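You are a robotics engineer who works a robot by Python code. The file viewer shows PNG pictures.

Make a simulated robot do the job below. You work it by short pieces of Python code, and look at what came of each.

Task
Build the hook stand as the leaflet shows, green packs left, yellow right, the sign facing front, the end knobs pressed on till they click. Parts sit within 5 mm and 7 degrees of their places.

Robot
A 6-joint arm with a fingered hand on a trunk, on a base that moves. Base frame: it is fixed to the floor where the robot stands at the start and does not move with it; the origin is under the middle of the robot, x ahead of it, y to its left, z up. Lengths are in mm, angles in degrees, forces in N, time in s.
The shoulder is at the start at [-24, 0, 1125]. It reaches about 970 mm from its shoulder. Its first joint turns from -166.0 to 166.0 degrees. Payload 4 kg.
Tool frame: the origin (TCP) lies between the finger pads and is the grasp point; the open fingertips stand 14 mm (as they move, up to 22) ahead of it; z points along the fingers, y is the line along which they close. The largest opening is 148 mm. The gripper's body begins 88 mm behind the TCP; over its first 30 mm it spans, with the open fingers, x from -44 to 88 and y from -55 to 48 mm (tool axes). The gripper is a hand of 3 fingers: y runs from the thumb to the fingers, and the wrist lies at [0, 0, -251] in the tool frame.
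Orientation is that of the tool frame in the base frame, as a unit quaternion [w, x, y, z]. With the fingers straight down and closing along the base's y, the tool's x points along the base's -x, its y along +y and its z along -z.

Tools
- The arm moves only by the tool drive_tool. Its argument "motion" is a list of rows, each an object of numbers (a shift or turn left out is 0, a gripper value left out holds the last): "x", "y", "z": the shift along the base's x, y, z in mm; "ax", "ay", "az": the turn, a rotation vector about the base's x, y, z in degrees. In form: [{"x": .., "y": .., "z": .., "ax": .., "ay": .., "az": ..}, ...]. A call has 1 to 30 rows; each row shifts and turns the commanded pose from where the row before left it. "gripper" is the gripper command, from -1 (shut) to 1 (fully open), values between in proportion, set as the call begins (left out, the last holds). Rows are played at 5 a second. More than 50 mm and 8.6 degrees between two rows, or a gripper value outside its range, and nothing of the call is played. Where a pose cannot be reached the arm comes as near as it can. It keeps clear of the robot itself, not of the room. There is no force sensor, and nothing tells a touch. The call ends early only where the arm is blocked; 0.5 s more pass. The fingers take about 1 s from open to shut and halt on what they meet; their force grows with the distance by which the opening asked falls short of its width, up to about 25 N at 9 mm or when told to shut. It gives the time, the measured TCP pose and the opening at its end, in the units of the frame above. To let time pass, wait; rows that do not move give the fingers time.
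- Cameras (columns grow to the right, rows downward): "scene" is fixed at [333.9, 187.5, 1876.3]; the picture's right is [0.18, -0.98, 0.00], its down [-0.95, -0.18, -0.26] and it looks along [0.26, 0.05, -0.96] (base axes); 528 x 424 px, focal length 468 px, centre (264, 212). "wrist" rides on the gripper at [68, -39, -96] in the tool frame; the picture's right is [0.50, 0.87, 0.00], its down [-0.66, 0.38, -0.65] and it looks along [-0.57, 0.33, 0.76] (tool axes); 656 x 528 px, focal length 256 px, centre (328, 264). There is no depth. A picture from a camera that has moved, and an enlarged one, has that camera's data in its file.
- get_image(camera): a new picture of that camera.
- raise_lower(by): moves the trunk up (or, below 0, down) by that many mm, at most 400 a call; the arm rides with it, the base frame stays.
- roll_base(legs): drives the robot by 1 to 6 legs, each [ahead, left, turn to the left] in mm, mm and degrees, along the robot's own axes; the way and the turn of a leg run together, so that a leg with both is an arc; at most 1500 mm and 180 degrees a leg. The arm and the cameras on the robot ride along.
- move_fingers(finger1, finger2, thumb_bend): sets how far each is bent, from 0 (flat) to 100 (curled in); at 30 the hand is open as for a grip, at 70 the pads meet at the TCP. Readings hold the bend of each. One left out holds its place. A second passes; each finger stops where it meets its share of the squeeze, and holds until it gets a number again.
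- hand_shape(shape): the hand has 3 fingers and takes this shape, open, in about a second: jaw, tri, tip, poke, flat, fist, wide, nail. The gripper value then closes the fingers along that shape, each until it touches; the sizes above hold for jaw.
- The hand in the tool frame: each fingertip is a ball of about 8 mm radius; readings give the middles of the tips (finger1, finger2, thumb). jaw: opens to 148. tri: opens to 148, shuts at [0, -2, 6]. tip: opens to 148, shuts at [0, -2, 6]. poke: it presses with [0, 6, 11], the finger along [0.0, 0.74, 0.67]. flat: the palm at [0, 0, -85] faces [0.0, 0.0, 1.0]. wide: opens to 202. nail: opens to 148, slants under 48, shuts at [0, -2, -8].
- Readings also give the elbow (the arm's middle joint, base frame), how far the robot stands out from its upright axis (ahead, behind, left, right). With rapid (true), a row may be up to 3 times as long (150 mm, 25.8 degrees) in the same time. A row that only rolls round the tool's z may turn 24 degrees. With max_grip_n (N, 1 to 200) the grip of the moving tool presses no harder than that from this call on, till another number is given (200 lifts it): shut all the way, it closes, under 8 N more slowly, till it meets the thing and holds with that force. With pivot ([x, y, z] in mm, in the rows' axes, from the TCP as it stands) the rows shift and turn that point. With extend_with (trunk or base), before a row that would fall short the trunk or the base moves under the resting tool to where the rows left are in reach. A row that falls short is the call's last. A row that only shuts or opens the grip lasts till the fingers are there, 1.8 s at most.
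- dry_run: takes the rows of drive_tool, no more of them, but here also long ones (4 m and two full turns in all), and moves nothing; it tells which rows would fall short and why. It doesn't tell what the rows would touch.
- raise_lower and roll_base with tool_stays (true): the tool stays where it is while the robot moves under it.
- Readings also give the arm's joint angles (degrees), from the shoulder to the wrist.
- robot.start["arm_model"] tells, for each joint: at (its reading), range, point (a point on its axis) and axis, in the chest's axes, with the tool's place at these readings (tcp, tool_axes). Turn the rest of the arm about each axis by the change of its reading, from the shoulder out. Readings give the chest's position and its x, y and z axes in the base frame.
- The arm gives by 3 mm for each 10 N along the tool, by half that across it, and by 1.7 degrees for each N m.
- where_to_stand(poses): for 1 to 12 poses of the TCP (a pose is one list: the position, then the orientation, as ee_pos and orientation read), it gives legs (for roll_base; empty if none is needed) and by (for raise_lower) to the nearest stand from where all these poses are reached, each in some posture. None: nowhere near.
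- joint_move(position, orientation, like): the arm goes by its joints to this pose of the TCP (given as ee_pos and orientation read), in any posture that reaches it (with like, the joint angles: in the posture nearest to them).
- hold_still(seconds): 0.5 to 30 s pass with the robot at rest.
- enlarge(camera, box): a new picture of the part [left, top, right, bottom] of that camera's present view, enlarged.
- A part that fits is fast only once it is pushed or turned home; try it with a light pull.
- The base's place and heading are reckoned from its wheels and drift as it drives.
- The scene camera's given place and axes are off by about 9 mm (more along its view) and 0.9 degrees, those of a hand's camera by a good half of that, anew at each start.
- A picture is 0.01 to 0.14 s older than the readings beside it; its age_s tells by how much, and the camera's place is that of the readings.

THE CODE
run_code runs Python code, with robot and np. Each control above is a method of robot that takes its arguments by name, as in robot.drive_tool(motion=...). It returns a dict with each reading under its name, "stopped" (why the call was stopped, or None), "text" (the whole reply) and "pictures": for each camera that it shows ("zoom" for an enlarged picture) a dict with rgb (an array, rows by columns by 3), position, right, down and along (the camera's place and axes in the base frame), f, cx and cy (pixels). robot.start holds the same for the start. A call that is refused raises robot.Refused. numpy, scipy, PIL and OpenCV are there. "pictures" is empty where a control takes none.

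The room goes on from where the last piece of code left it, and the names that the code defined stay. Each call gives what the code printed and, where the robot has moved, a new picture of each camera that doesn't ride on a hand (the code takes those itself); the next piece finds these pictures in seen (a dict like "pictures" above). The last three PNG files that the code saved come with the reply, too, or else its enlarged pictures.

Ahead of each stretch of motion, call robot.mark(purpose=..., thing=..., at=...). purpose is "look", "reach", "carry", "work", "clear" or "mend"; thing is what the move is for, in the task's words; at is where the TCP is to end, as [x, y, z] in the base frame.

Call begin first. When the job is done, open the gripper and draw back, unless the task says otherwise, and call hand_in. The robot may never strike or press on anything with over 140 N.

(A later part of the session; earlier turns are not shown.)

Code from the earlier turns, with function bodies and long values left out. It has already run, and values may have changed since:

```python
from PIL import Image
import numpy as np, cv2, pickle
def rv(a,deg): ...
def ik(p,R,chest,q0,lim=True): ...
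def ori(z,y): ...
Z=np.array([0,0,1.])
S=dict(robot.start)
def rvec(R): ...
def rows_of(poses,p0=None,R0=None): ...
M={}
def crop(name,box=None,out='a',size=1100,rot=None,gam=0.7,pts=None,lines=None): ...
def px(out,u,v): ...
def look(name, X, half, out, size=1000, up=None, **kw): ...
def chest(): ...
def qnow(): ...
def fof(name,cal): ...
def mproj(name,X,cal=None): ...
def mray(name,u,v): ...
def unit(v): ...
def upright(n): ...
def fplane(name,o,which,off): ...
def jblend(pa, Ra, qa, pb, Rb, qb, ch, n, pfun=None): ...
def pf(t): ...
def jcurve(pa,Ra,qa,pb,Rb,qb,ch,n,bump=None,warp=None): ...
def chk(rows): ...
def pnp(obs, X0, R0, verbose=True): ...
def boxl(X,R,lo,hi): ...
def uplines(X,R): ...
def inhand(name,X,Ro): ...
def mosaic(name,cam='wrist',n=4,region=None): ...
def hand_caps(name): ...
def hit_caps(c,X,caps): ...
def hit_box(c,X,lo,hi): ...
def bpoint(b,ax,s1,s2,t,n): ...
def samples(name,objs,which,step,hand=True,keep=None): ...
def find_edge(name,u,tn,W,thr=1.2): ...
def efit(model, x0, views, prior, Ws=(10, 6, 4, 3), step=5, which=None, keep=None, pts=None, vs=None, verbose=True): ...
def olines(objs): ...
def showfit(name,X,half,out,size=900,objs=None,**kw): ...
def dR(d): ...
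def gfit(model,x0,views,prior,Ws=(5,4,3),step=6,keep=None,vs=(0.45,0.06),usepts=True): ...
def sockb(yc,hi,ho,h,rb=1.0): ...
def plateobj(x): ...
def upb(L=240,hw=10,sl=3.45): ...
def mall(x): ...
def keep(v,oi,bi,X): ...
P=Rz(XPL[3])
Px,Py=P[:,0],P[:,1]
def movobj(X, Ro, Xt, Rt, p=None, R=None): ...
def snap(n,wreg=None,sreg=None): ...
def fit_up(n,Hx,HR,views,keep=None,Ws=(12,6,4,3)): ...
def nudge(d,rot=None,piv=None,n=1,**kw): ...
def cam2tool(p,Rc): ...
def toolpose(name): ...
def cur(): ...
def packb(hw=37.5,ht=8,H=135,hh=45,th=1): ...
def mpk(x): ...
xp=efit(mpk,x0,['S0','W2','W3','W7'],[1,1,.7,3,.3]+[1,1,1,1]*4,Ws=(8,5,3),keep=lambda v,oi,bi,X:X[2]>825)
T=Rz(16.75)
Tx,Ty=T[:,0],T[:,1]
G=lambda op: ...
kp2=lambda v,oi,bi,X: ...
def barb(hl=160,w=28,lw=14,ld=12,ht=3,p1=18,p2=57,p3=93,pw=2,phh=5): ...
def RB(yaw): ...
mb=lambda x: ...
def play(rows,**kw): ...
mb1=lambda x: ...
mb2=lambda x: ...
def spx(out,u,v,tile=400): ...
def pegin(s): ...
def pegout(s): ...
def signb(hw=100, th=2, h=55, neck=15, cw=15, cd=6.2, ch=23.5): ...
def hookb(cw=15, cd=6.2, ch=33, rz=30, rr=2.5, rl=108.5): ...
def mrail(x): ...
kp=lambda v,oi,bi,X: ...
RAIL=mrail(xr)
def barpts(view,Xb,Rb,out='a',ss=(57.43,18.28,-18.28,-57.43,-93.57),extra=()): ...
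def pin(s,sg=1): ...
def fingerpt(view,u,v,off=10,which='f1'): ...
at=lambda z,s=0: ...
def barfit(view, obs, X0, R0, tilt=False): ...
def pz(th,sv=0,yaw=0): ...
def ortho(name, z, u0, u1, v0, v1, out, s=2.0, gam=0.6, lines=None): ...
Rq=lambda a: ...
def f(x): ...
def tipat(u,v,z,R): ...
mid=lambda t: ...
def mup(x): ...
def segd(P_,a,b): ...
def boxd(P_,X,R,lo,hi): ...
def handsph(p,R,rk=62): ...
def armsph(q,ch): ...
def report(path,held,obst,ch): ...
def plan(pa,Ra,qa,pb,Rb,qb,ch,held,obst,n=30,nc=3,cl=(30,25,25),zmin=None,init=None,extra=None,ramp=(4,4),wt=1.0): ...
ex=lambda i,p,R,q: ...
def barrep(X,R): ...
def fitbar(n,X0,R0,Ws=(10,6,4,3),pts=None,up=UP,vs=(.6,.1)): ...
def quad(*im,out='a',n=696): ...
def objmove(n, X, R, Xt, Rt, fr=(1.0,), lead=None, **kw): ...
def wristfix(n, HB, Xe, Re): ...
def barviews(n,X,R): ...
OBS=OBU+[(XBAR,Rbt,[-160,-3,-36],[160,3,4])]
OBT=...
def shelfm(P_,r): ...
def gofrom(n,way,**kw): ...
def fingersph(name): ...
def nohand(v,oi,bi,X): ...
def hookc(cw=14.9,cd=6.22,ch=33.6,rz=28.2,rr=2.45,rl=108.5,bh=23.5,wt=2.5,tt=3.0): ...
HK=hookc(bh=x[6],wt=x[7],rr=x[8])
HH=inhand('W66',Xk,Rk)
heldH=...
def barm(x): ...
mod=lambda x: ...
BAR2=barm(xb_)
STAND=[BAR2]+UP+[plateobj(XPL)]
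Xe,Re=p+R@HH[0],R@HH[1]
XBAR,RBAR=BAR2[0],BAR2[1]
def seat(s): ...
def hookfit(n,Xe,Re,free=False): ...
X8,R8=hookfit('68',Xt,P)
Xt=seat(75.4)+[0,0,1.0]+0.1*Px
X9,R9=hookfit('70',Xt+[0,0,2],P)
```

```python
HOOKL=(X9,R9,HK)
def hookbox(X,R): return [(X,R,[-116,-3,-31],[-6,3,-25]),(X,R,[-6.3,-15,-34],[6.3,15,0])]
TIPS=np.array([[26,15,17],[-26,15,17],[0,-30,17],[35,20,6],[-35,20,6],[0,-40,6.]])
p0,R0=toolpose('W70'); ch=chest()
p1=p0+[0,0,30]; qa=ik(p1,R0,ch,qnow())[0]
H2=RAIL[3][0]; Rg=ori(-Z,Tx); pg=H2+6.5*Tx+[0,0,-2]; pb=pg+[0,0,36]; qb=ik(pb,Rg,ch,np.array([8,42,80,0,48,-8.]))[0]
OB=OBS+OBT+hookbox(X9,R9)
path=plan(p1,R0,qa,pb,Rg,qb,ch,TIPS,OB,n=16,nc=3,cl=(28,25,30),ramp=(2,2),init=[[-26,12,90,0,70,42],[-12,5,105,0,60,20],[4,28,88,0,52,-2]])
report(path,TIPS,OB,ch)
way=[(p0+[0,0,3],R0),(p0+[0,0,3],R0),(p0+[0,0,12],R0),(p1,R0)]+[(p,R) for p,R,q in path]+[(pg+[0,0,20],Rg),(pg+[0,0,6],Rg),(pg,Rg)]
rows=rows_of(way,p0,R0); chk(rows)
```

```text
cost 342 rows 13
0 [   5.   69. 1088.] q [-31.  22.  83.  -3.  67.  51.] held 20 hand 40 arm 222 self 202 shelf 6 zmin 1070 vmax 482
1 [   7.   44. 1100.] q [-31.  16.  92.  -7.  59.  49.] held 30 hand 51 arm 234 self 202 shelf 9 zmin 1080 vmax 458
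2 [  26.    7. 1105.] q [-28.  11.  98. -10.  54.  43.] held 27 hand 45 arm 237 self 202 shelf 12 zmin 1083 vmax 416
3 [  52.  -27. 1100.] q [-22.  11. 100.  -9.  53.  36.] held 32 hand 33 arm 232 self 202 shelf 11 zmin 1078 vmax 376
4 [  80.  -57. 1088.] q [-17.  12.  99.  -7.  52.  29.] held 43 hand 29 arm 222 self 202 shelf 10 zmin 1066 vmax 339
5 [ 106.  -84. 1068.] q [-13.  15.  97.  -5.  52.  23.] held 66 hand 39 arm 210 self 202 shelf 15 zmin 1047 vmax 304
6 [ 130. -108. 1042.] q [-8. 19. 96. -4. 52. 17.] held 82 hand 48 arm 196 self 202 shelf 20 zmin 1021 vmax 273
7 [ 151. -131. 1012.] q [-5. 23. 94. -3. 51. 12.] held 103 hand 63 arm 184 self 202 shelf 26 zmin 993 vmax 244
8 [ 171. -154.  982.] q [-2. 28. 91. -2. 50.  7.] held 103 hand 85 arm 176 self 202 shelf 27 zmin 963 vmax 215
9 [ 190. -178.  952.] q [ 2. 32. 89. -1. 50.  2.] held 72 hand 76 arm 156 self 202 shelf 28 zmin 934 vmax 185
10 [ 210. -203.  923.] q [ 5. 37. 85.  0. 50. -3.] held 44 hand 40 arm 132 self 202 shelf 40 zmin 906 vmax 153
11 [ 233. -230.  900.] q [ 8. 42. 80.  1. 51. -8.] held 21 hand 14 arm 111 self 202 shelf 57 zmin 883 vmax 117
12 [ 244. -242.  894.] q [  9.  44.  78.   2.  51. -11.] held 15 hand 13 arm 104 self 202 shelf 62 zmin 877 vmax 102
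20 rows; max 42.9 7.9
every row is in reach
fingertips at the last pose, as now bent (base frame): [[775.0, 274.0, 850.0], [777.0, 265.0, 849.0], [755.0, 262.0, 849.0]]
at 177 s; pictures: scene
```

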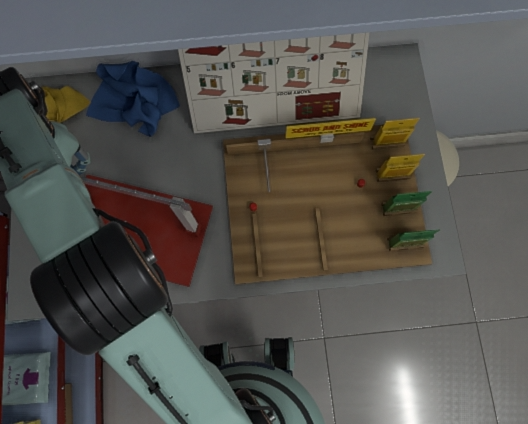

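```python
robot.mark(purpose='clear',thing='hook (left)',at=list(p1))
play(rows[:2],gripper=G(44),max_grip_n=200); print(S['fingertips'])
assert S['finger_gap']>30
robot.mark(purpose='reach',thing='hook (right)',at=list(pg))
play(rows[2:]); print(S['fingertips'])
snap('71',sreg=[0,90,270,300])
RAIL2=[RAIL[0],RAIL[1],(RAIL[3][0],RAIL[3][1],HK)]
efit(lambda x:RAIL2,[0.],['W71'],[1],Ws=(14,8,4,3),keep=kp,vs=(1.5,.2),step=2.5); print(inhand('W71',H2,RAIL[3][1])[0])
showfit('W71',H2-[0,0,10],45,'a',900,gam=.55); crop('S71',[0,450,1000,1200],'b',1200,gam=.6,lines=olines([HOOKL]));
```

```text
t 178.1 p [ 555.05  597.37 1053.49] z [-0.054, 0.026, -0.998] y [0.996, -0.073, -0.056] gap 41.2 q [-30.1  26.2  82.8  -0.5  65.5  50.6] stop None
[[19.3, 11.3, 5.1], [-18.4, 12.3, 4.0], [0.0, -31.6, 5.9]]
t 182.0 p [772.17 267.71 854.25] z [-0.005, -0.0, -1.0] y [0.956, 0.292, -0.005] gap 43.7 q [  9.3  47.3  77.6   1.6  47.9 -10.8] stop None
[[26.2, 15.0, 6.3], [-24.9, 15.2, 6.0], [0.2, -28.9, 6.3]]
x [0.] 
sd [1.]
   W71 141 med 0.23 [ 2.41  0.    0.11 -0.17  0.24 -0.29]
[ 0.99 -7.49 -5.5 ]
at 182 s; pictures: scene, a.png, b.png
```

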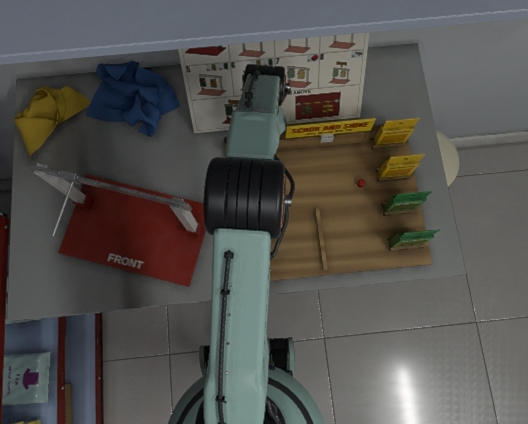

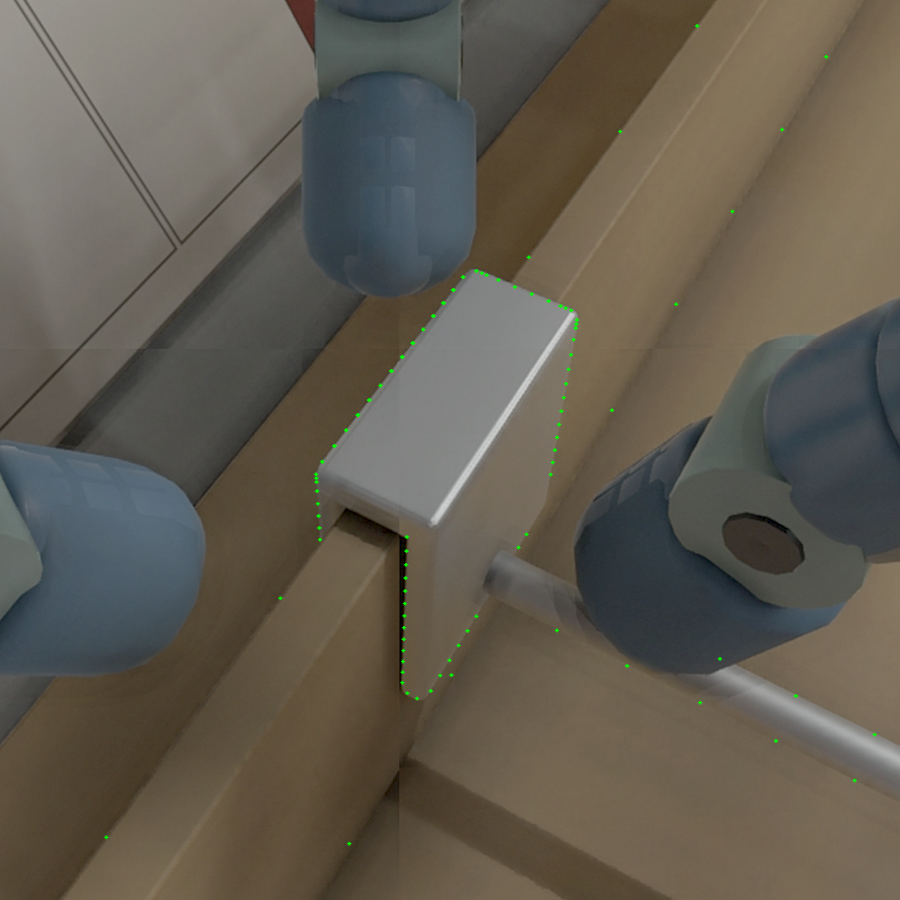

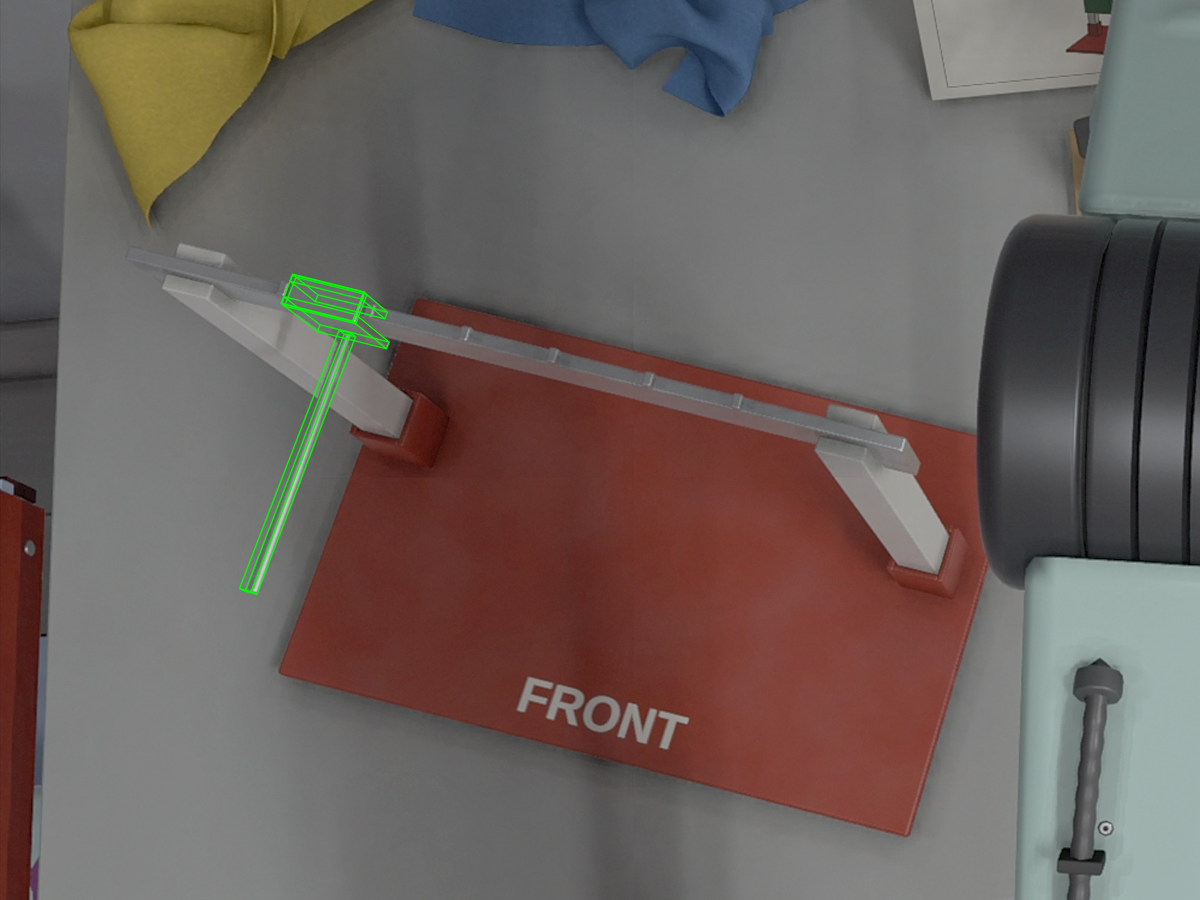

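```python
play([dict(z=2,x=.6*Ty[0],y=.6*Ty[1])],gripper=G(30),max_grip_n=15)
play([{}],gripper=-1); print(S['fingertips'],S['bend'])
snap('72',wreg=[200,130,450,400]); look('W72',H2-[0,0,10],40,'a',700,gam=.55)
p0,R0=cur(); ch=chest(); p1=p0+[0,0,42]; qa=ik(p1,R0,ch,qnow())[0]
Xt=seat(-75.5)+[0,0,46]-2*Px; Rb=P@HH[1].T; pb=Xt-Rb@HH[0]; qb=ik(pb,Rb,ch,np.array([-15,20,90,0,70,30.]))[0]
path=plan(p1,R0,qa,pb,Rb,qb,ch,heldH,OB,n=16,nc=3,cl=(32,30,30),ramp=(3,3),init=[[5,25,88,0,55,-5],[-3,8,100,0,65,10],[-15,8,100,0,68,30]])
report(path,heldH,OB,ch); rows=rows_of([(p0+[0,0,4],R0),(p0+[0,0,18],R0),(p1,R0)]+[(p,R) for p,R,q in path[1:]]); chk(rows)
```

```text
t 182.7 p [771.07 267.54 855.12] z [-0.002, -0.003, -1.0] y [0.957, 0.289, -0.003] gap 34.3 q [  9.3  47.   77.9   1.6  47.8 -10.7] stop None
t 184.7 p [771.55 267.54 854.71] z [-0.002, -0.002, -1.0] y [0.957, 0.289, -0.003] gap 14.4 q [  9.3  47.1  77.8   1.6  47.8 -10.7] stop None
[[6.4, 4.1, 5.0], [-5.1, 4.4, 5.7], [0.0, -19.0, 5.3]] [71.0, 71.0, 63.0]
cost 248 rows 11
0 [ 233. -232.  906.] q [ 8. 41. 80.  1. 51. -9.] held 14 hand 13 arm 113 self 212 shelf 54 zmin 876 vmax 116
1 [ 209. -212.  936.] q [ 6. 36. 85.  1. 51. -5.] held 43 hand 35 arm 140 self 212 shelf 34 zmin 905 vmax 143
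2 [ 184. -203.  970.] q [ 4. 30. 90.  0. 52. -2.] held 77 hand 68 arm 173 self 212 shelf 26 zmin 939 vmax 162
3 [ 159. -200. 1006.] q [ 3. 24. 94. -0. 54.  2.] held 92 hand 86 arm 196 self 212 shelf 28 zmin 974 vmax 176
4 [ 132. -198. 1040.] q [ 2. 18. 98. -1. 55.  6.] held 68 hand 74 arm 208 self 212 shelf 21 zmin 1007 vmax 188
5 [ 102. -195. 1071.] q [  0.  11. 103.  -2.  56.  10.] held 54 hand 57 arm 223 self 212 shelf 18 zmin 1036 vmax 202
6 [  69. -187. 1098.] q [ -3.   4. 107.  -2.  56.  15.] held 38 hand 49 arm 238 self 212 shelf 15 zmin 1059 vmax 223
7 [  35. -168. 1115.] q [ -7.  -1. 112.  -3.  56.  22.] held 31 hand 57 arm 250 self 212 shelf 10 zmin 1073 vmax 252
8 [  12. -132. 1117.] q [-12.  -1. 111.  -2.  58.  30.] held 29 hand 67 arm 252 self 212 shelf 11 zmin 1078 vmax 291
9 [   6.  -91. 1103.] q [-16.   5. 106.  -0.  61.  36.] held 17 hand 53 arm 240 self 212 shelf 10 zmin 1073 vmax 331
10 [   5.  -76. 1096.] q [-18.   8. 103.   0.  63.  38.] held 11 hand 45 arm 232 self 212 shelf 13 zmin 1066 vmax 345
13 rows; max 60.3 5.4
every row is in reach
fingertips at the last pose, as now bent (base frame): [[548.0, 454.0, 1092.0], [547.0, 443.0, 1092.0], [525.0, 449.0, 1093.0]]
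at 185 s; pictures: scene, a.png
```

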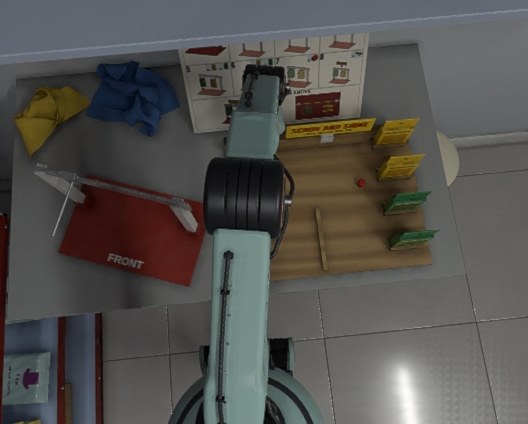

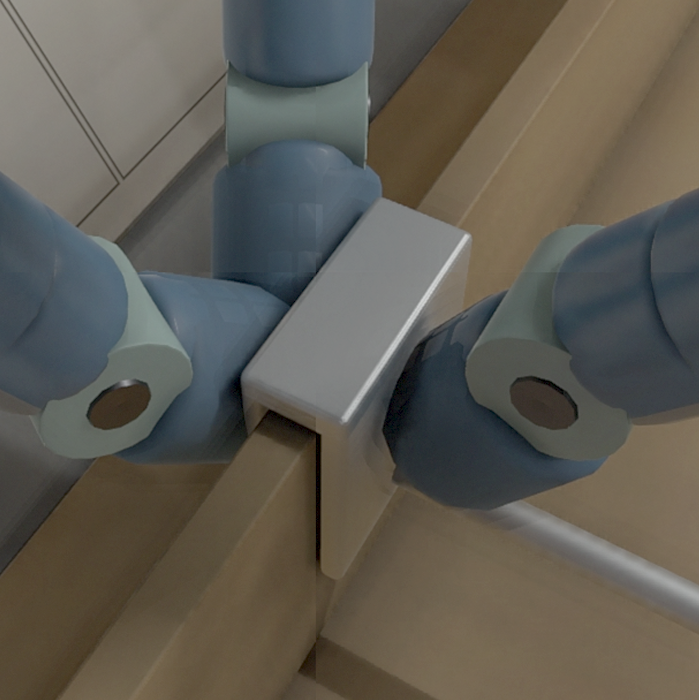

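```python
rows=rows_of([(p0+[0,0,4],R0),(p0+[0,0,18],R0),(p0+[0,0,38],R0)]+[(p,R) for p,R,q in path])
robot.mark(purpose='carry',thing='hook (right)',at=list(pb-[0,0,43]))
play(rows); print(S['fingertips'])
snap('73',sreg=[0,90,270,300])
efit(lambda x:STAND+[HOOKL],[0.],['W73'],[1],Ws=(16,10,5,3),vs=(1.5,.25),step=2.5)
p,R=toolpose('W73'); Xe,Re=p+R@HH[0],R@HH[1]
x=efit(lambda x:[(Xe+x[:3],dR(x[3:])@Re,HK)]+STAND,np.zeros(6),['W73'],[2,2,2,3,3,3],Ws=(25,16,10,6,4,3),step=1.5,which=[0])
Xe,Re=Xe+x[:3],dR(x[3:])@Re; print('hook rel bar',P.T@(Xe-XBAR),P.T@rvec(Re@P.T))
showfit('W73',Xe-[0,0,35],50,'a',1100,gam=.55); showfit('W73',Xe-90*Px-[0,0,30],40,'b',600,gam=.55);
```

```text
t 187.9 p [ 544.02  449.06 1096.83] z [-0.048, 0.023, -0.999] y [0.997, -0.059, -0.049] gap 14.2 q [-17.8   8.3 102.3   0.3  63.7  37.2] stop None
[[6.4, 4.1, 5.0], [-5.1, 4.4, 5.7], [0.0, -19.0, 5.3]]
x [0.] 
sd [1.]
   W73 100 med 0.37 [ 1.11  0.13  1.24 -0.24 -0.03 -0.02]
x [-0.22  0.21  2.66  0.09  0.42  0.25] 
sd [0.08 0.18 0.21 0.25 0.19 0.11]
   W73 82 med 0.27 
hook rel bar [ -0.9  -73.99  51.65] [-0.22  0.48  0.63]
at 188 s; pictures: scene, a.png, b.png
```

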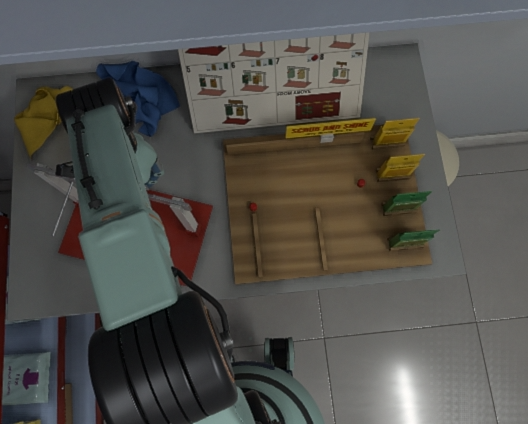

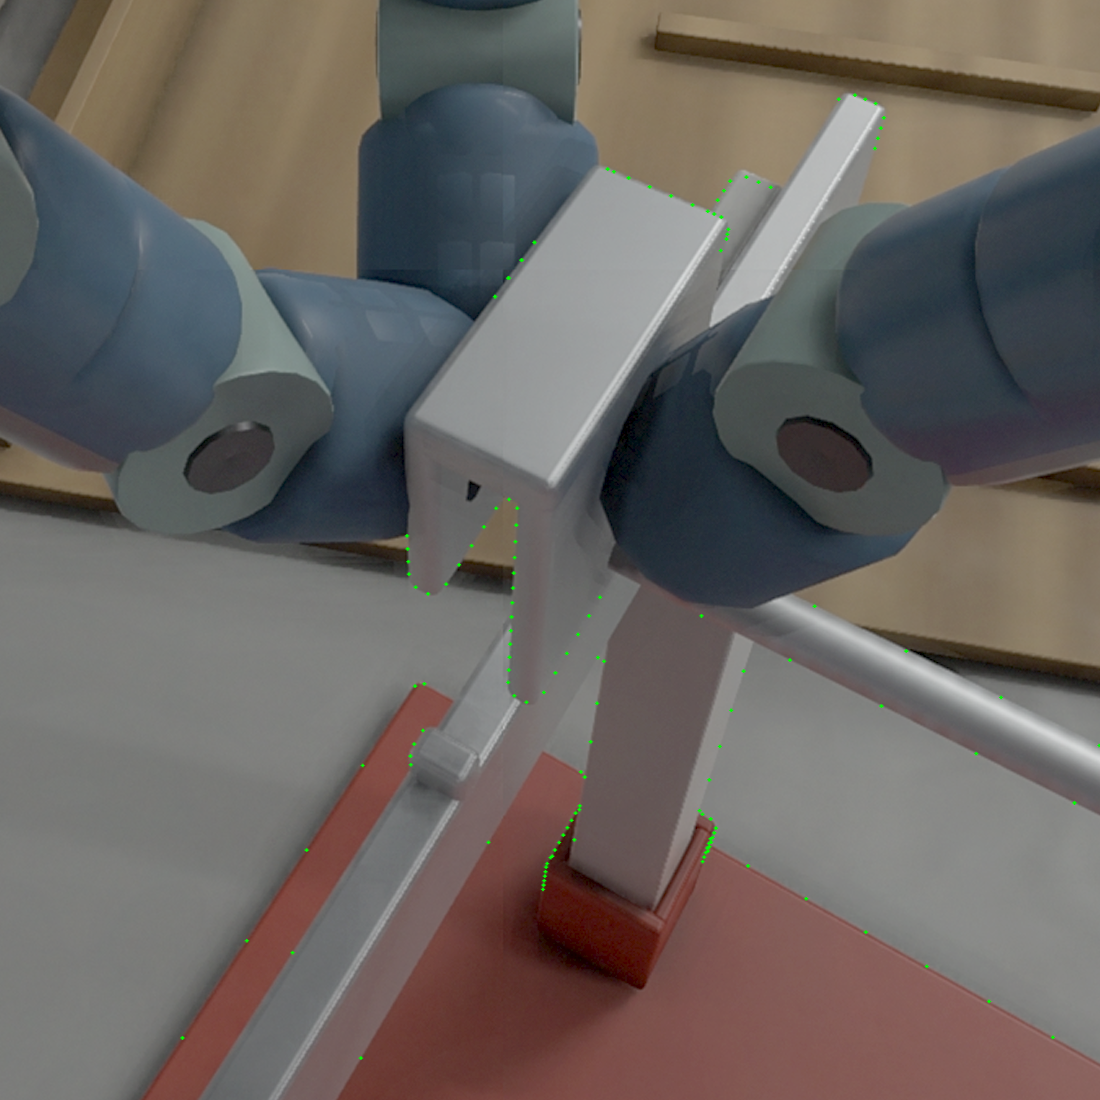

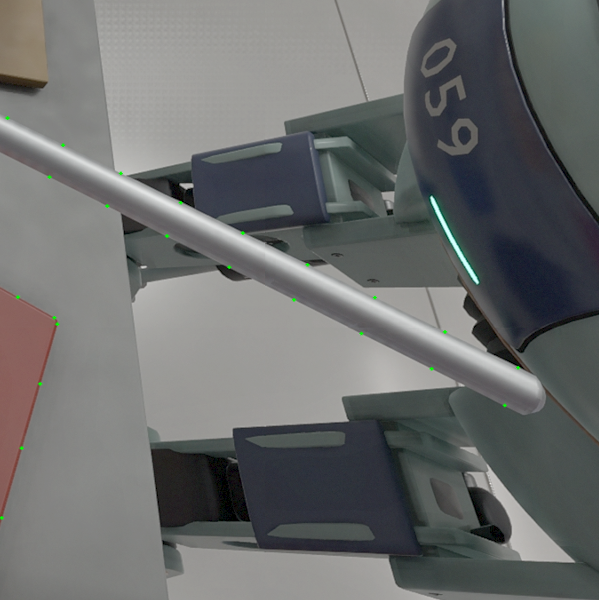

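```python
HH=inhand('W73',Xe,Re)
Xt=seat(-75.5)+[0,0,27.5]-1.0*Px
objmove('73',Xe,Re,Xt,P,fr=(.4,.8,1),lead=(1,1,1))
snap('74'); X8,R8=hookfit('74',Xt,P); showfit('W74',X8-[0,0,25],32,'a',900,gam=.55);
```

```text
t 188.8 p [ 545.37  446.63 1072.87] z [-0.041, 0.032, -0.999] y [0.996, -0.073, -0.044] gap 14.2 q [-17.3   9.3 105.3   0.7  59.1  37.4] stop None
start offset [-0.87  1.38  1.04 -0.52 -0.16  0.18]
x [0.] 
sd [1.]
   W74 122 med 0.41 [-0.42  1.23  1.68 -0.11  0.02 -0.02]
x [-0.   -0.02 -0.05  0.05  0.03 -0.03] 
sd [0.07 0.17 0.19 0.24 0.16 0.1 ]
   W74 83 med 0.28 
hook rel bar [ -1.12 -75.08  27.87] [ 0.45  0.24 -0.23] in hand [-0.02  0.    0.05]
at 189 s; pictures: scene, a.png
```

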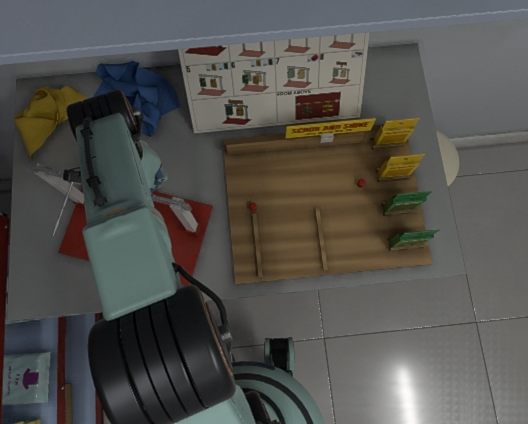

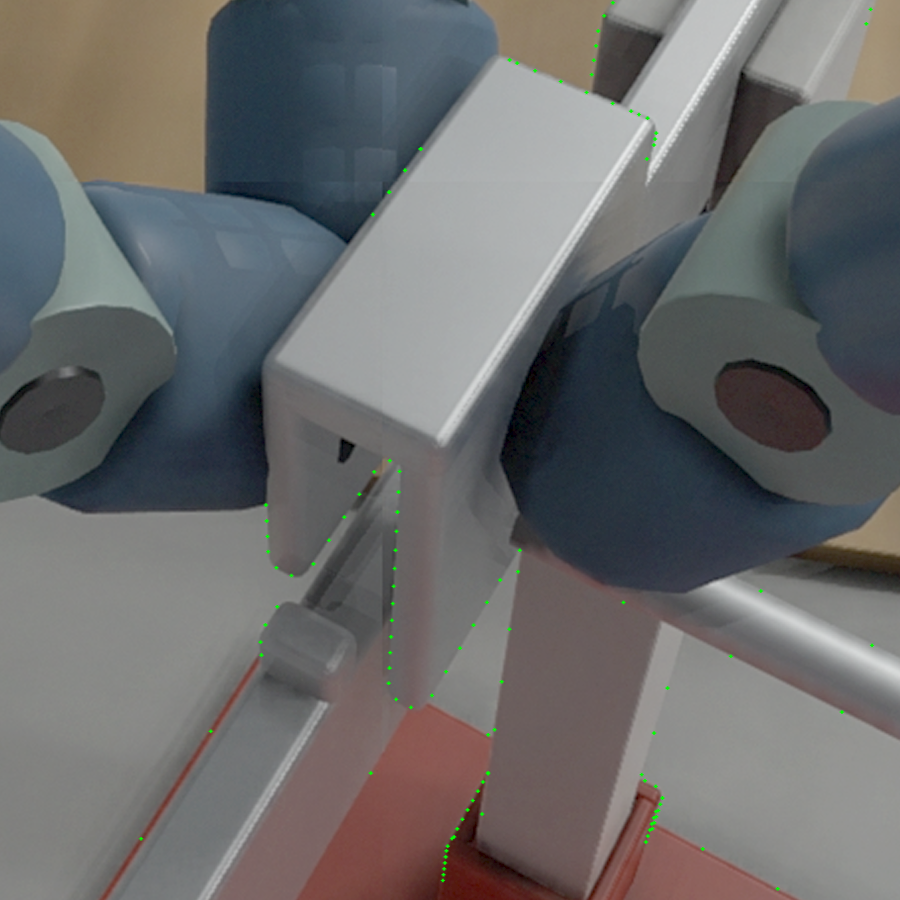

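```python
Xt=seat(-75.5)+[0,0,17.5]+0.5*Px
objmove('74',X8,R8,Xt,P,fr=(.05,.25,.55,1),lead=(1,1,1,1))
snap('75'); X9,R9=hookfit('75',Xt-.4*Px,P); showfit('W75',X9-[0,0,25],32,'a',900,gam=.55);
```

```text
t 190.0 p [ 545.85  447.36 1062.89] z [-0.031, 0.026, -0.999] y [0.997, -0.073, -0.033] gap 14.2 q [-17.5   9.8 106.3  -0.2  57.3  38. ] stop None
start offset [ 0.83  0.01  1.74 -0.19  0.45  0.15]
x [0.] 
sd [1.]
   W75 118 med 0.45 [ 0.52 -0.91  0.17 -0.13  0.04 -0.05]
x [ 0.05 -0.12 -0.23  0.03  0.14  0.04] 
sd [0.09 0.19 0.22 0.26 0.17 0.12]
   W75 68 med 0.34 
hook rel bar [  0.29 -76.53  16.13] [ 0.1  -0.26 -0.17] in hand [-0.12  0.06  0.23]
at 190 s; pictures: scene, a.png
```

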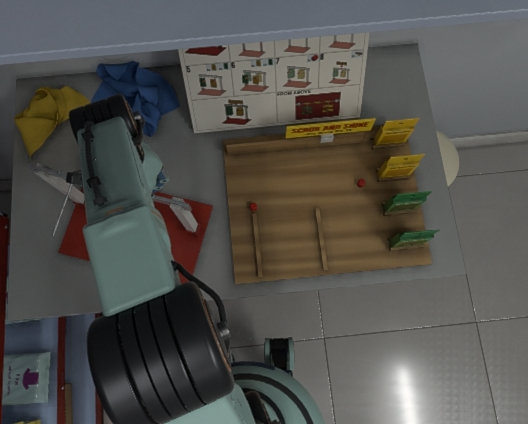

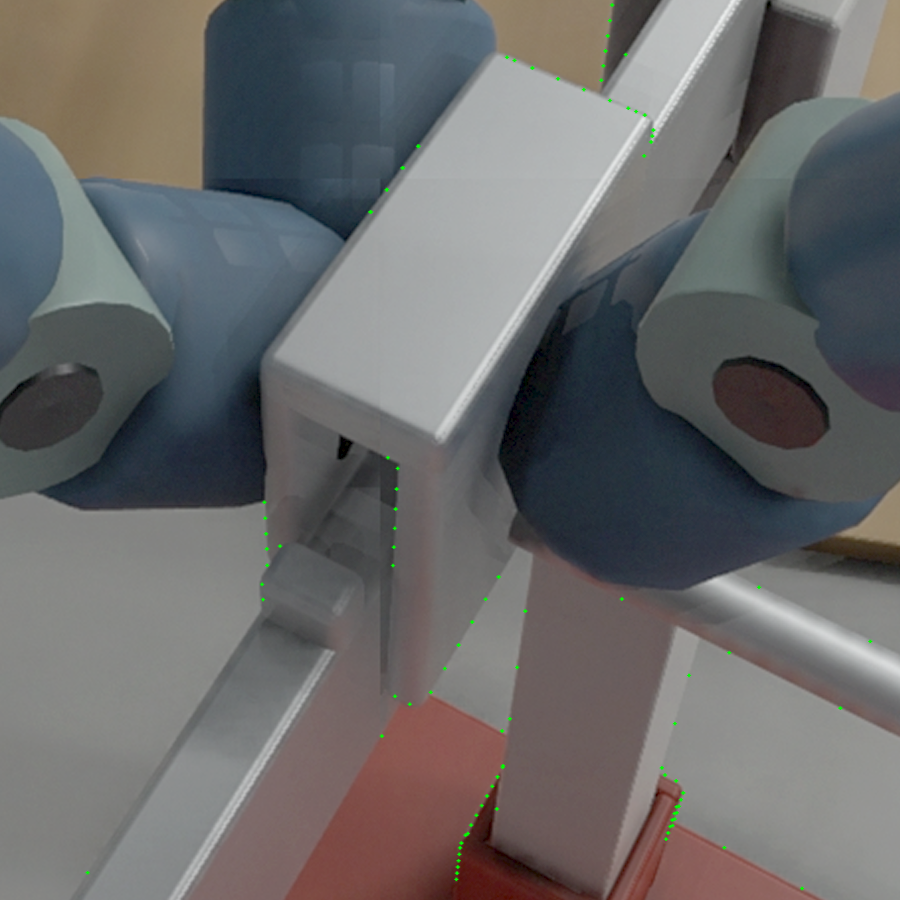

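```python
robot.mark(purpose='work',thing='hook (right)',at=list(cur()[0]-[0,0,13]))
Xt=seat(-75.8)+[0,0,1.2]+0.15*Px
objmove('75',X9,R9,Xt,P,fr=(.3,.58,.83,1),lead=(1,1,1,1)); print(S['fingertips'])
snap('76'); X9,R9=hookfit('76',Xt+[0,0,3],P); showfit('W76',X9-[0,0,15],32,'a',900,gam=.55);
```

```text
t 191.0 p [ 546.34  446.06 1049.79] z [-0.038, 0.024, -0.999] y [0.997, -0.064, -0.04] gap 14.5 q [-17.3  11.  106.9   0.1  55.9  37.2] stop None
[[5.9, 4.1, 3.6], [-5.1, 4.4, 5.7], [0.0, -19.0, 5.3]]
start offset [ 0.26  1.11  1.44 -0.08  0.02 -0.38]
x [0.] 
sd [1.]
   W76 122 med 0.54 [ 0.54  0.65  0.24 -0.12  0.13 -0.15]
x [-0.04  0.21  0.3  -0.73  0.12  0.04] 
sd [0.11 0.22 0.24 0.28 0.22 0.14]
   W76 58 med 0.38 
hook rel bar [  0.45 -76.01   3.63] [-0.79  0.2   0.26] in hand [ 0.21 -0.06 -0.3 ]
at 191 s; pictures: scene, a.png
```

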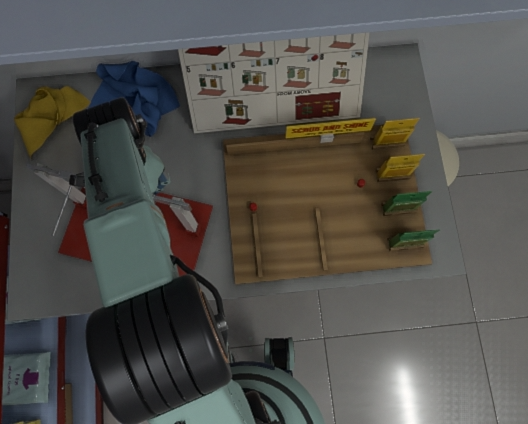

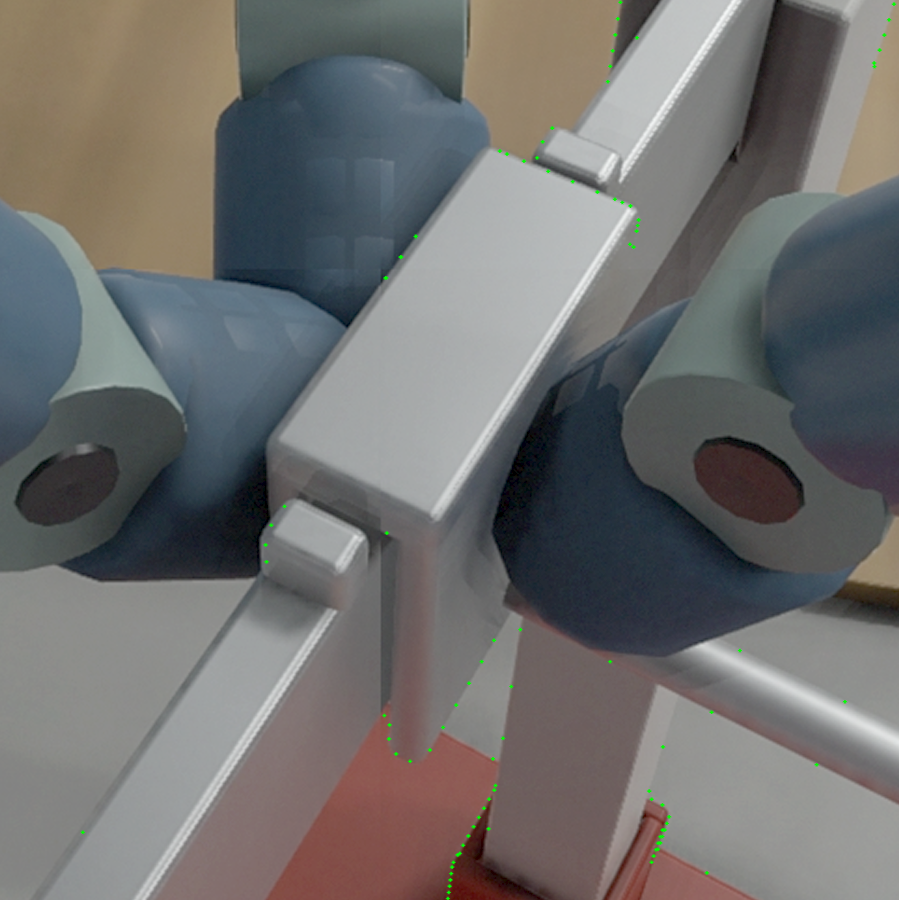

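```python
HOOKR=(X9,R9,HK)
mosaic('S76','scene',region=[200,0,400,212])
crop('S76',[1130,330,1430,520],'a',1400,gam=.6)
crop('W66',None,'b',700); crop('W53',None,'c',700);
```

```text
at 191 s; pictures: a.png, b.png, c.png
```

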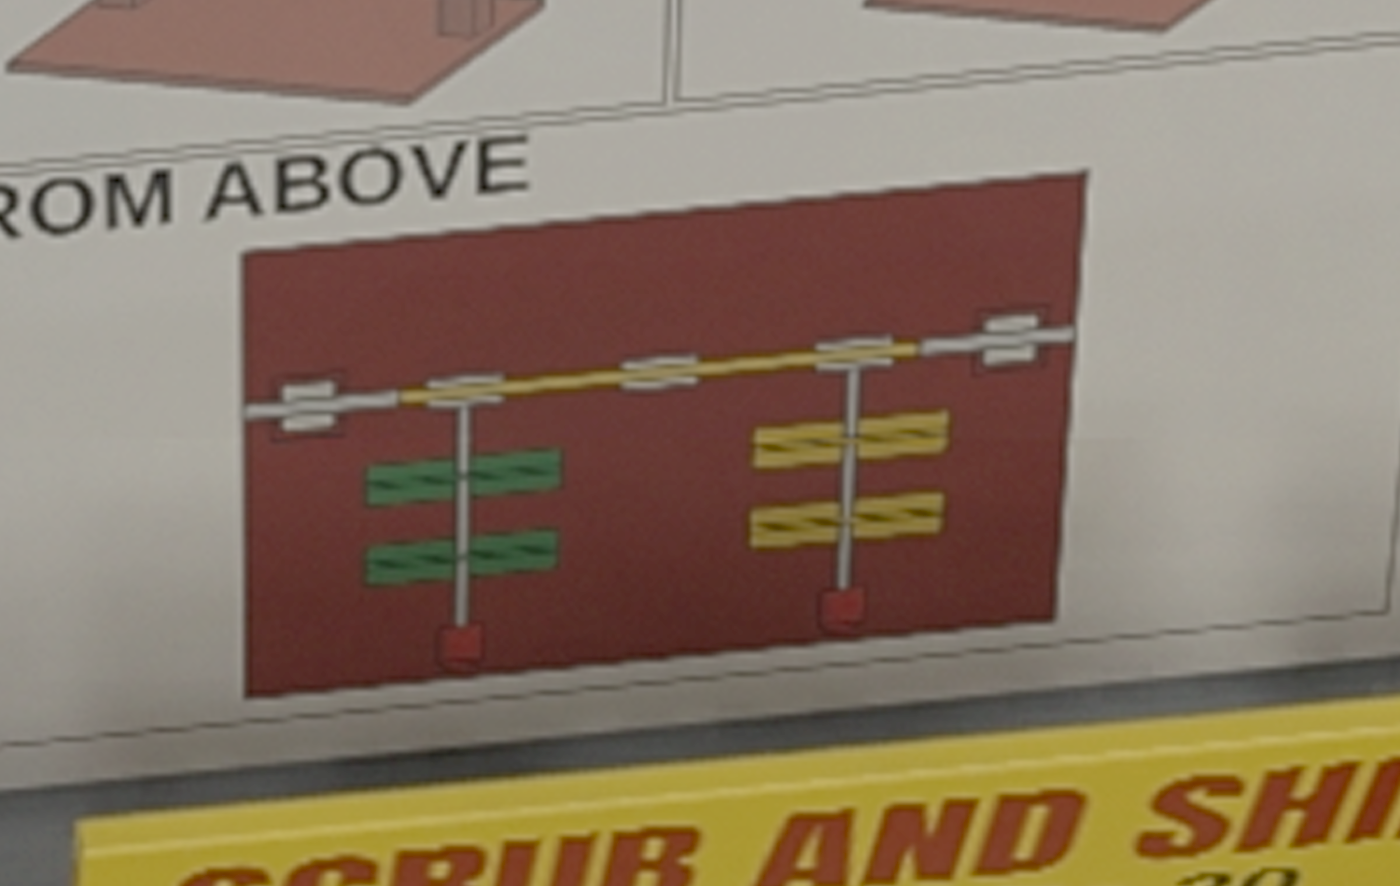

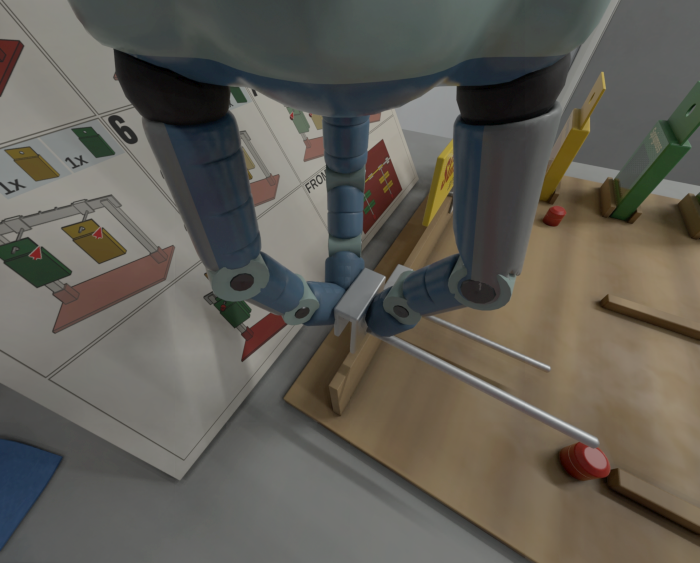

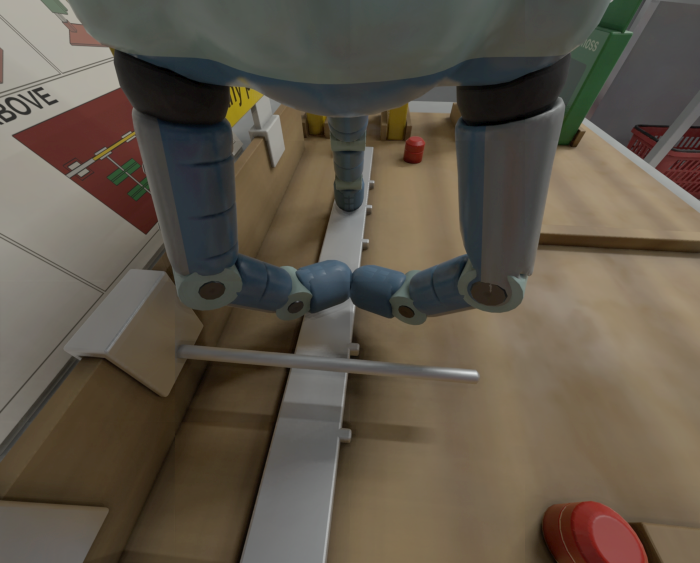

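```python
src=np.float32([px('a',*q)[1:] for q in [(242,254),(1089,169),(1056,621),(245,698)]])
sc=4.0; dst=np.float32([[0,0],[320,0],[320,200],[0,200]])*sc+20
Hm=cv2.getPerspectiveTransform(src-.5,dst-.5); o=cv2.warpPerspective(M['S76']['img'],Hm,(1320,840),flags=cv2.INTER_CUBIC)
g=o.astype(float)
def prof(x0,x1,fn): return fn(g[:,int(20+x0*sc):int(20+x1*sc)].mean(1))
def runs(v,th):
    m=v>th; e=np.flatnonzero(np.diff(m.astype(int))); y=[(i+.5+(th-v[i])/(v[i+1]-v[i])-20)/sc for i in e]; return [(round(a,1),round(b,1),round((a+b)/2-70,1)) for a,b in zip(y[::2],y[1::2])]
v=prof(55,75,lambda c:c[:,1]-c[:,0]); print('green',runs(v,(v.max()+np.median(v))/2))
v=prof(245,268,lambda c:c[:,1]); v[:int(20+82*sc)]=np.median(v); v[-40:]=np.median(v); print('yellow',runs(v,np.median(v)+.3*(v.max()-np.median(v))))
v=prof(42,56,lambda c:c[:,1]); v[:40]=v[-40:]=np.median(v); print('bar',runs(v,(v.max()+np.median(v))/2))
o=(255*(o/255.)**.6).astype(np.uint8).copy()
for y in range(-70,131,10): cv2.line(o,(640,int(20+(70+y)*sc)),(680,int(20+(70+y)*sc)),(0,255,255),1); cv2.putText(o,str(y),(684,int(24+(70+y)*sc)),0,.4,(0,255,255),1)
Image.fromarray(o).save('a.png')
```

```text
green [(np.float64(99.2), np.float64(117.0), np.float64(38.1)), (np.float64(135.6), np.float64(153.3), np.float64(74.5))]
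yellow [(np.float64(99.4), np.float64(117.4), np.float64(38.4)), (np.float64(135.6), np.float64(153.2), np.float64(74.4))]
bar [(np.float64(67.3), np.float64(72.3), np.float64(-0.2))]
at 191 s; pictures: a.png
```

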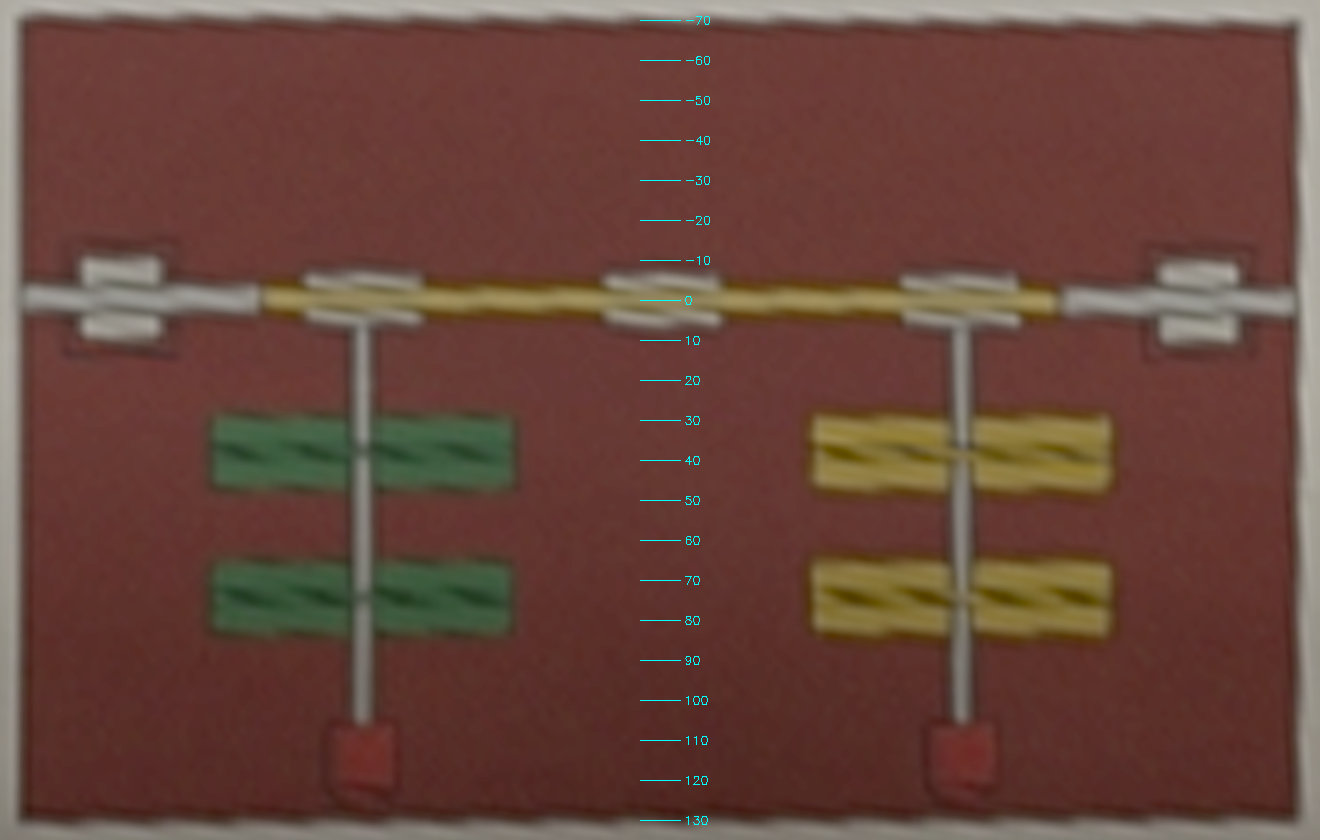

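```python
mosaic('S77','scene')
print(xp.round(2))
xp2=efit(lambda x:mpk(np.r_[xp[:5],x]),xp[5:],['S77'],[3,6,.05,2]*4,Ws=(24,16,10,5,3),step=3,keep=lambda v,oi,bi,X:X[2]>826); xp2=np.r_[xp[:5],xp2]
PKO=dict(zip(['G1','G2','Y1','Y2'],mpk(xp2)))
for k,(X,R,b) in PKO.items(): print(k,T.T@X,rvec(R)[2])
showfit('S77',T@[700,-272,880],170,'a',1000,gam=.6)
ch=chest()
for k,off,tilt in [('G1',-25,0),('G2',-25,0),('Y1',25,0),('Y1',25,10),('Y2',25,20),('Y2',25,25),('Y2',25,30),('Y2',25,35)]:
    X=PKO[k][0]; R=rv(Tx,-tilt)@ori(-Z,Tx); p=X+off*Ty+3*Tx-[0,0,8]-6*R[:,2]
    print(k,tilt,[ik(p+[0,0,h],R,ch,np.array([35,45,70,0,50,-40.])) for h in (0,30)])
```

```text
[  37.87    8.8   125.27   37.57    1.12  600.58 -103.41  932.14   16.82  682.16  -78.82  931.68   16.9   763.9   -54.54  931.35   16.96  845.63  -29.77
  931.71   16.8 ]
Traceback (most recent call last):
  File "code33", line 99, in efit
    for sm in samples(v,objs,which if which is not None else range(len(objs)),step,keep=keep):
              ~~~~~~~^^^^^^^^^^^^^^^^^^^^^^^^^^^^^^^^^^^^^^^^^^^^^^^^^^^^^^^^^^^^^^^^^^^^^^^^
  File "code33", line 42, in samples
    c,_=mpose(name); out=[]; caps=hand_caps(name) if hand else []; Hh,Ww=M[name]['img'].shape[:2]
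                                  ~~~~~~~~~^^^^^^
  File "code33", line 17, in hand_caps
    s=M[name]['S']; p,R=toolpose(name); caps=[]
                        ~~~~~~~~^^^^^^
  File "code40", line 8, in toolpose
    w='W'+name[1:]; m=M[w]; name=w
                      ~^^^
KeyError: 'W77'
at 191 s; pictures: 1977_zoom.png, 1978_zoom.png, 1979_zoom.png
```

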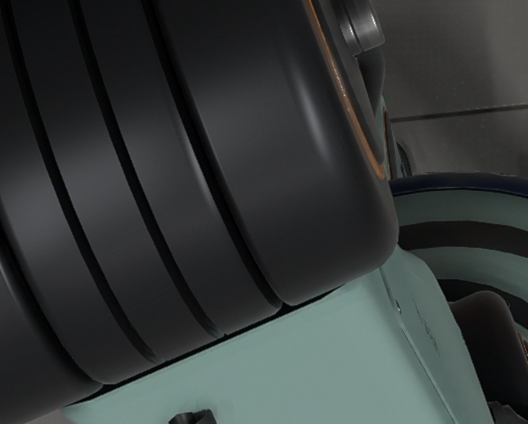

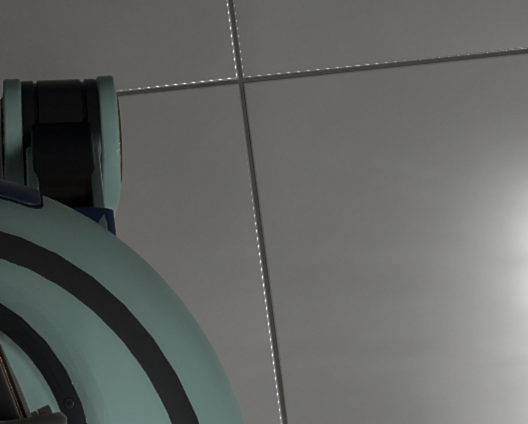

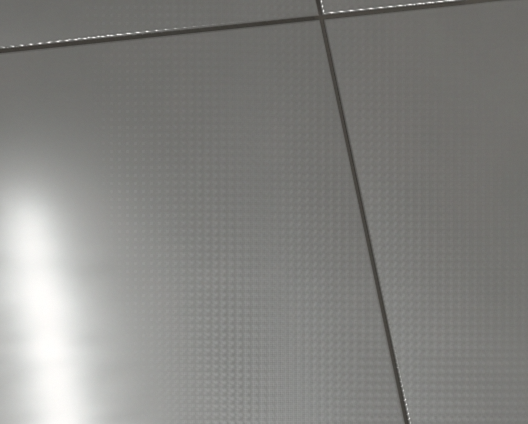

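```python
M['S76']=M.pop('S77')
xp2=efit(lambda x:mpk(np.r_[xp[:5],x]),xp[5:],['S76'],[3,6,.05,2]*4,Ws=(24,16,10,5,3),step=3,keep=lambda v,oi,bi,X:X[2]>826); xp2=np.r_[xp[:5],xp2]
PKO=dict(zip(['G1','G2','Y1','Y2'],mpk(xp2)))
for k,(X,R,b) in PKO.items(): print(k,T.T@X,rvec(R)[2])
showfit('S76',T@[700,-272,880],170,'a',1000,gam=.6)
ch=chest()
for k,off,tilt in [('G1',-25,0),('G2',-25,0),('Y1',25,0),('Y1',25,10),('Y2',25,20),('Y2',25,25),('Y2',25,30),('Y2',25,35)]:
    X=PKO[k][0]; R=rv(Tx,-tilt)@ori(-Z,Tx); p=X+off*Ty+3*Tx-[0,0,8]-6*R[:,2]
    print(k,tilt,[(a.round(0),round(e,1)) for a,e in [ik(p+[0,0,h],R,ch,np.array([35,45,70,0,50,-40.])) for h in (0,30)]])
```

```text
x [ 600.51 -103.4   932.15   16.85  682.23  -78.85  931.68   16.91  763.88  -54.36  931.35   16.85  847.12  -33.61  931.71   16.92] 
sd [0.08 0.1  0.05 0.08 0.08 0.09 0.05 0.1  0.09 0.08 0.05 0.11 0.09 0.07 0.05 0.12]
   S76 247 med 0.26 
G1 [ 545.23 -272.08  932.15] 16.845371764960277
G2 [ 630.55 -272.12  931.68] 16.912011234825947
Y1 [ 715.81 -272.21  931.35] 16.84752823770298
Y2 [ 801.49 -276.32  931.71] 16.915547493908488
G1 0 [(array([ 53.,  35.,  94.,   8.,  47., -59.]), np.float64(0.0)), (array([ 53.,  32.,  93.,   8.,  50., -59.]), np.float64(0.0))]
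G2 0 [(array([ 47.,  42.,  80.,   7.,  54., -51.]), np.float64(0.0)), (array([ 47.,  39.,  79.,   7.,  57., -51.]), np.float64(0.0))]
Y1 0 [(array([ 38.,  45.,  70.,   5.,  58., -41.]), np.float64(0.0)), (array([ 38.,  43.,  69.,   5.,  62., -41.]), np.float64(0.0))]
Y1 10 [(array([ 34.,  41.,  78.,  -5.,  48., -31.]), np.float64(0.0)), (array([ 34.,  39.,  77.,  -5.,  52., -31.]), np.float64(0.0))]
Y2 20 [(array([ 27.,  51.,  61., -18.,  54., -17.]), np.float64(0.0)), (array([ 27.,  49.,  60., -17.,  57., -19.]), np.float64(0.0))]
Y2 25 [(array([ 25.,  50.,  64., -25.,  51., -11.]), np.float64(0.0)), (array([ 26.,  47.,  64., -24.,  53., -12.]), np.float64(0.0))]
Y2 30 [(array([ 24.,  49.,  67., -33.,  49.,  -3.]), np.float64(0.0)), (array([ 24.,  47.,  67., -32.,  51.,  -5.]), np.float64(0.0))]
Y2 35 [(array([ 22.,  49.,  70., -41.,  48.,   5.]), np.float64(0.0)), (array([ 22.,  46.,  70., -40.,  50.,   2.]), np.float64(0.0))]
at 191 s; pictures: a.png
```

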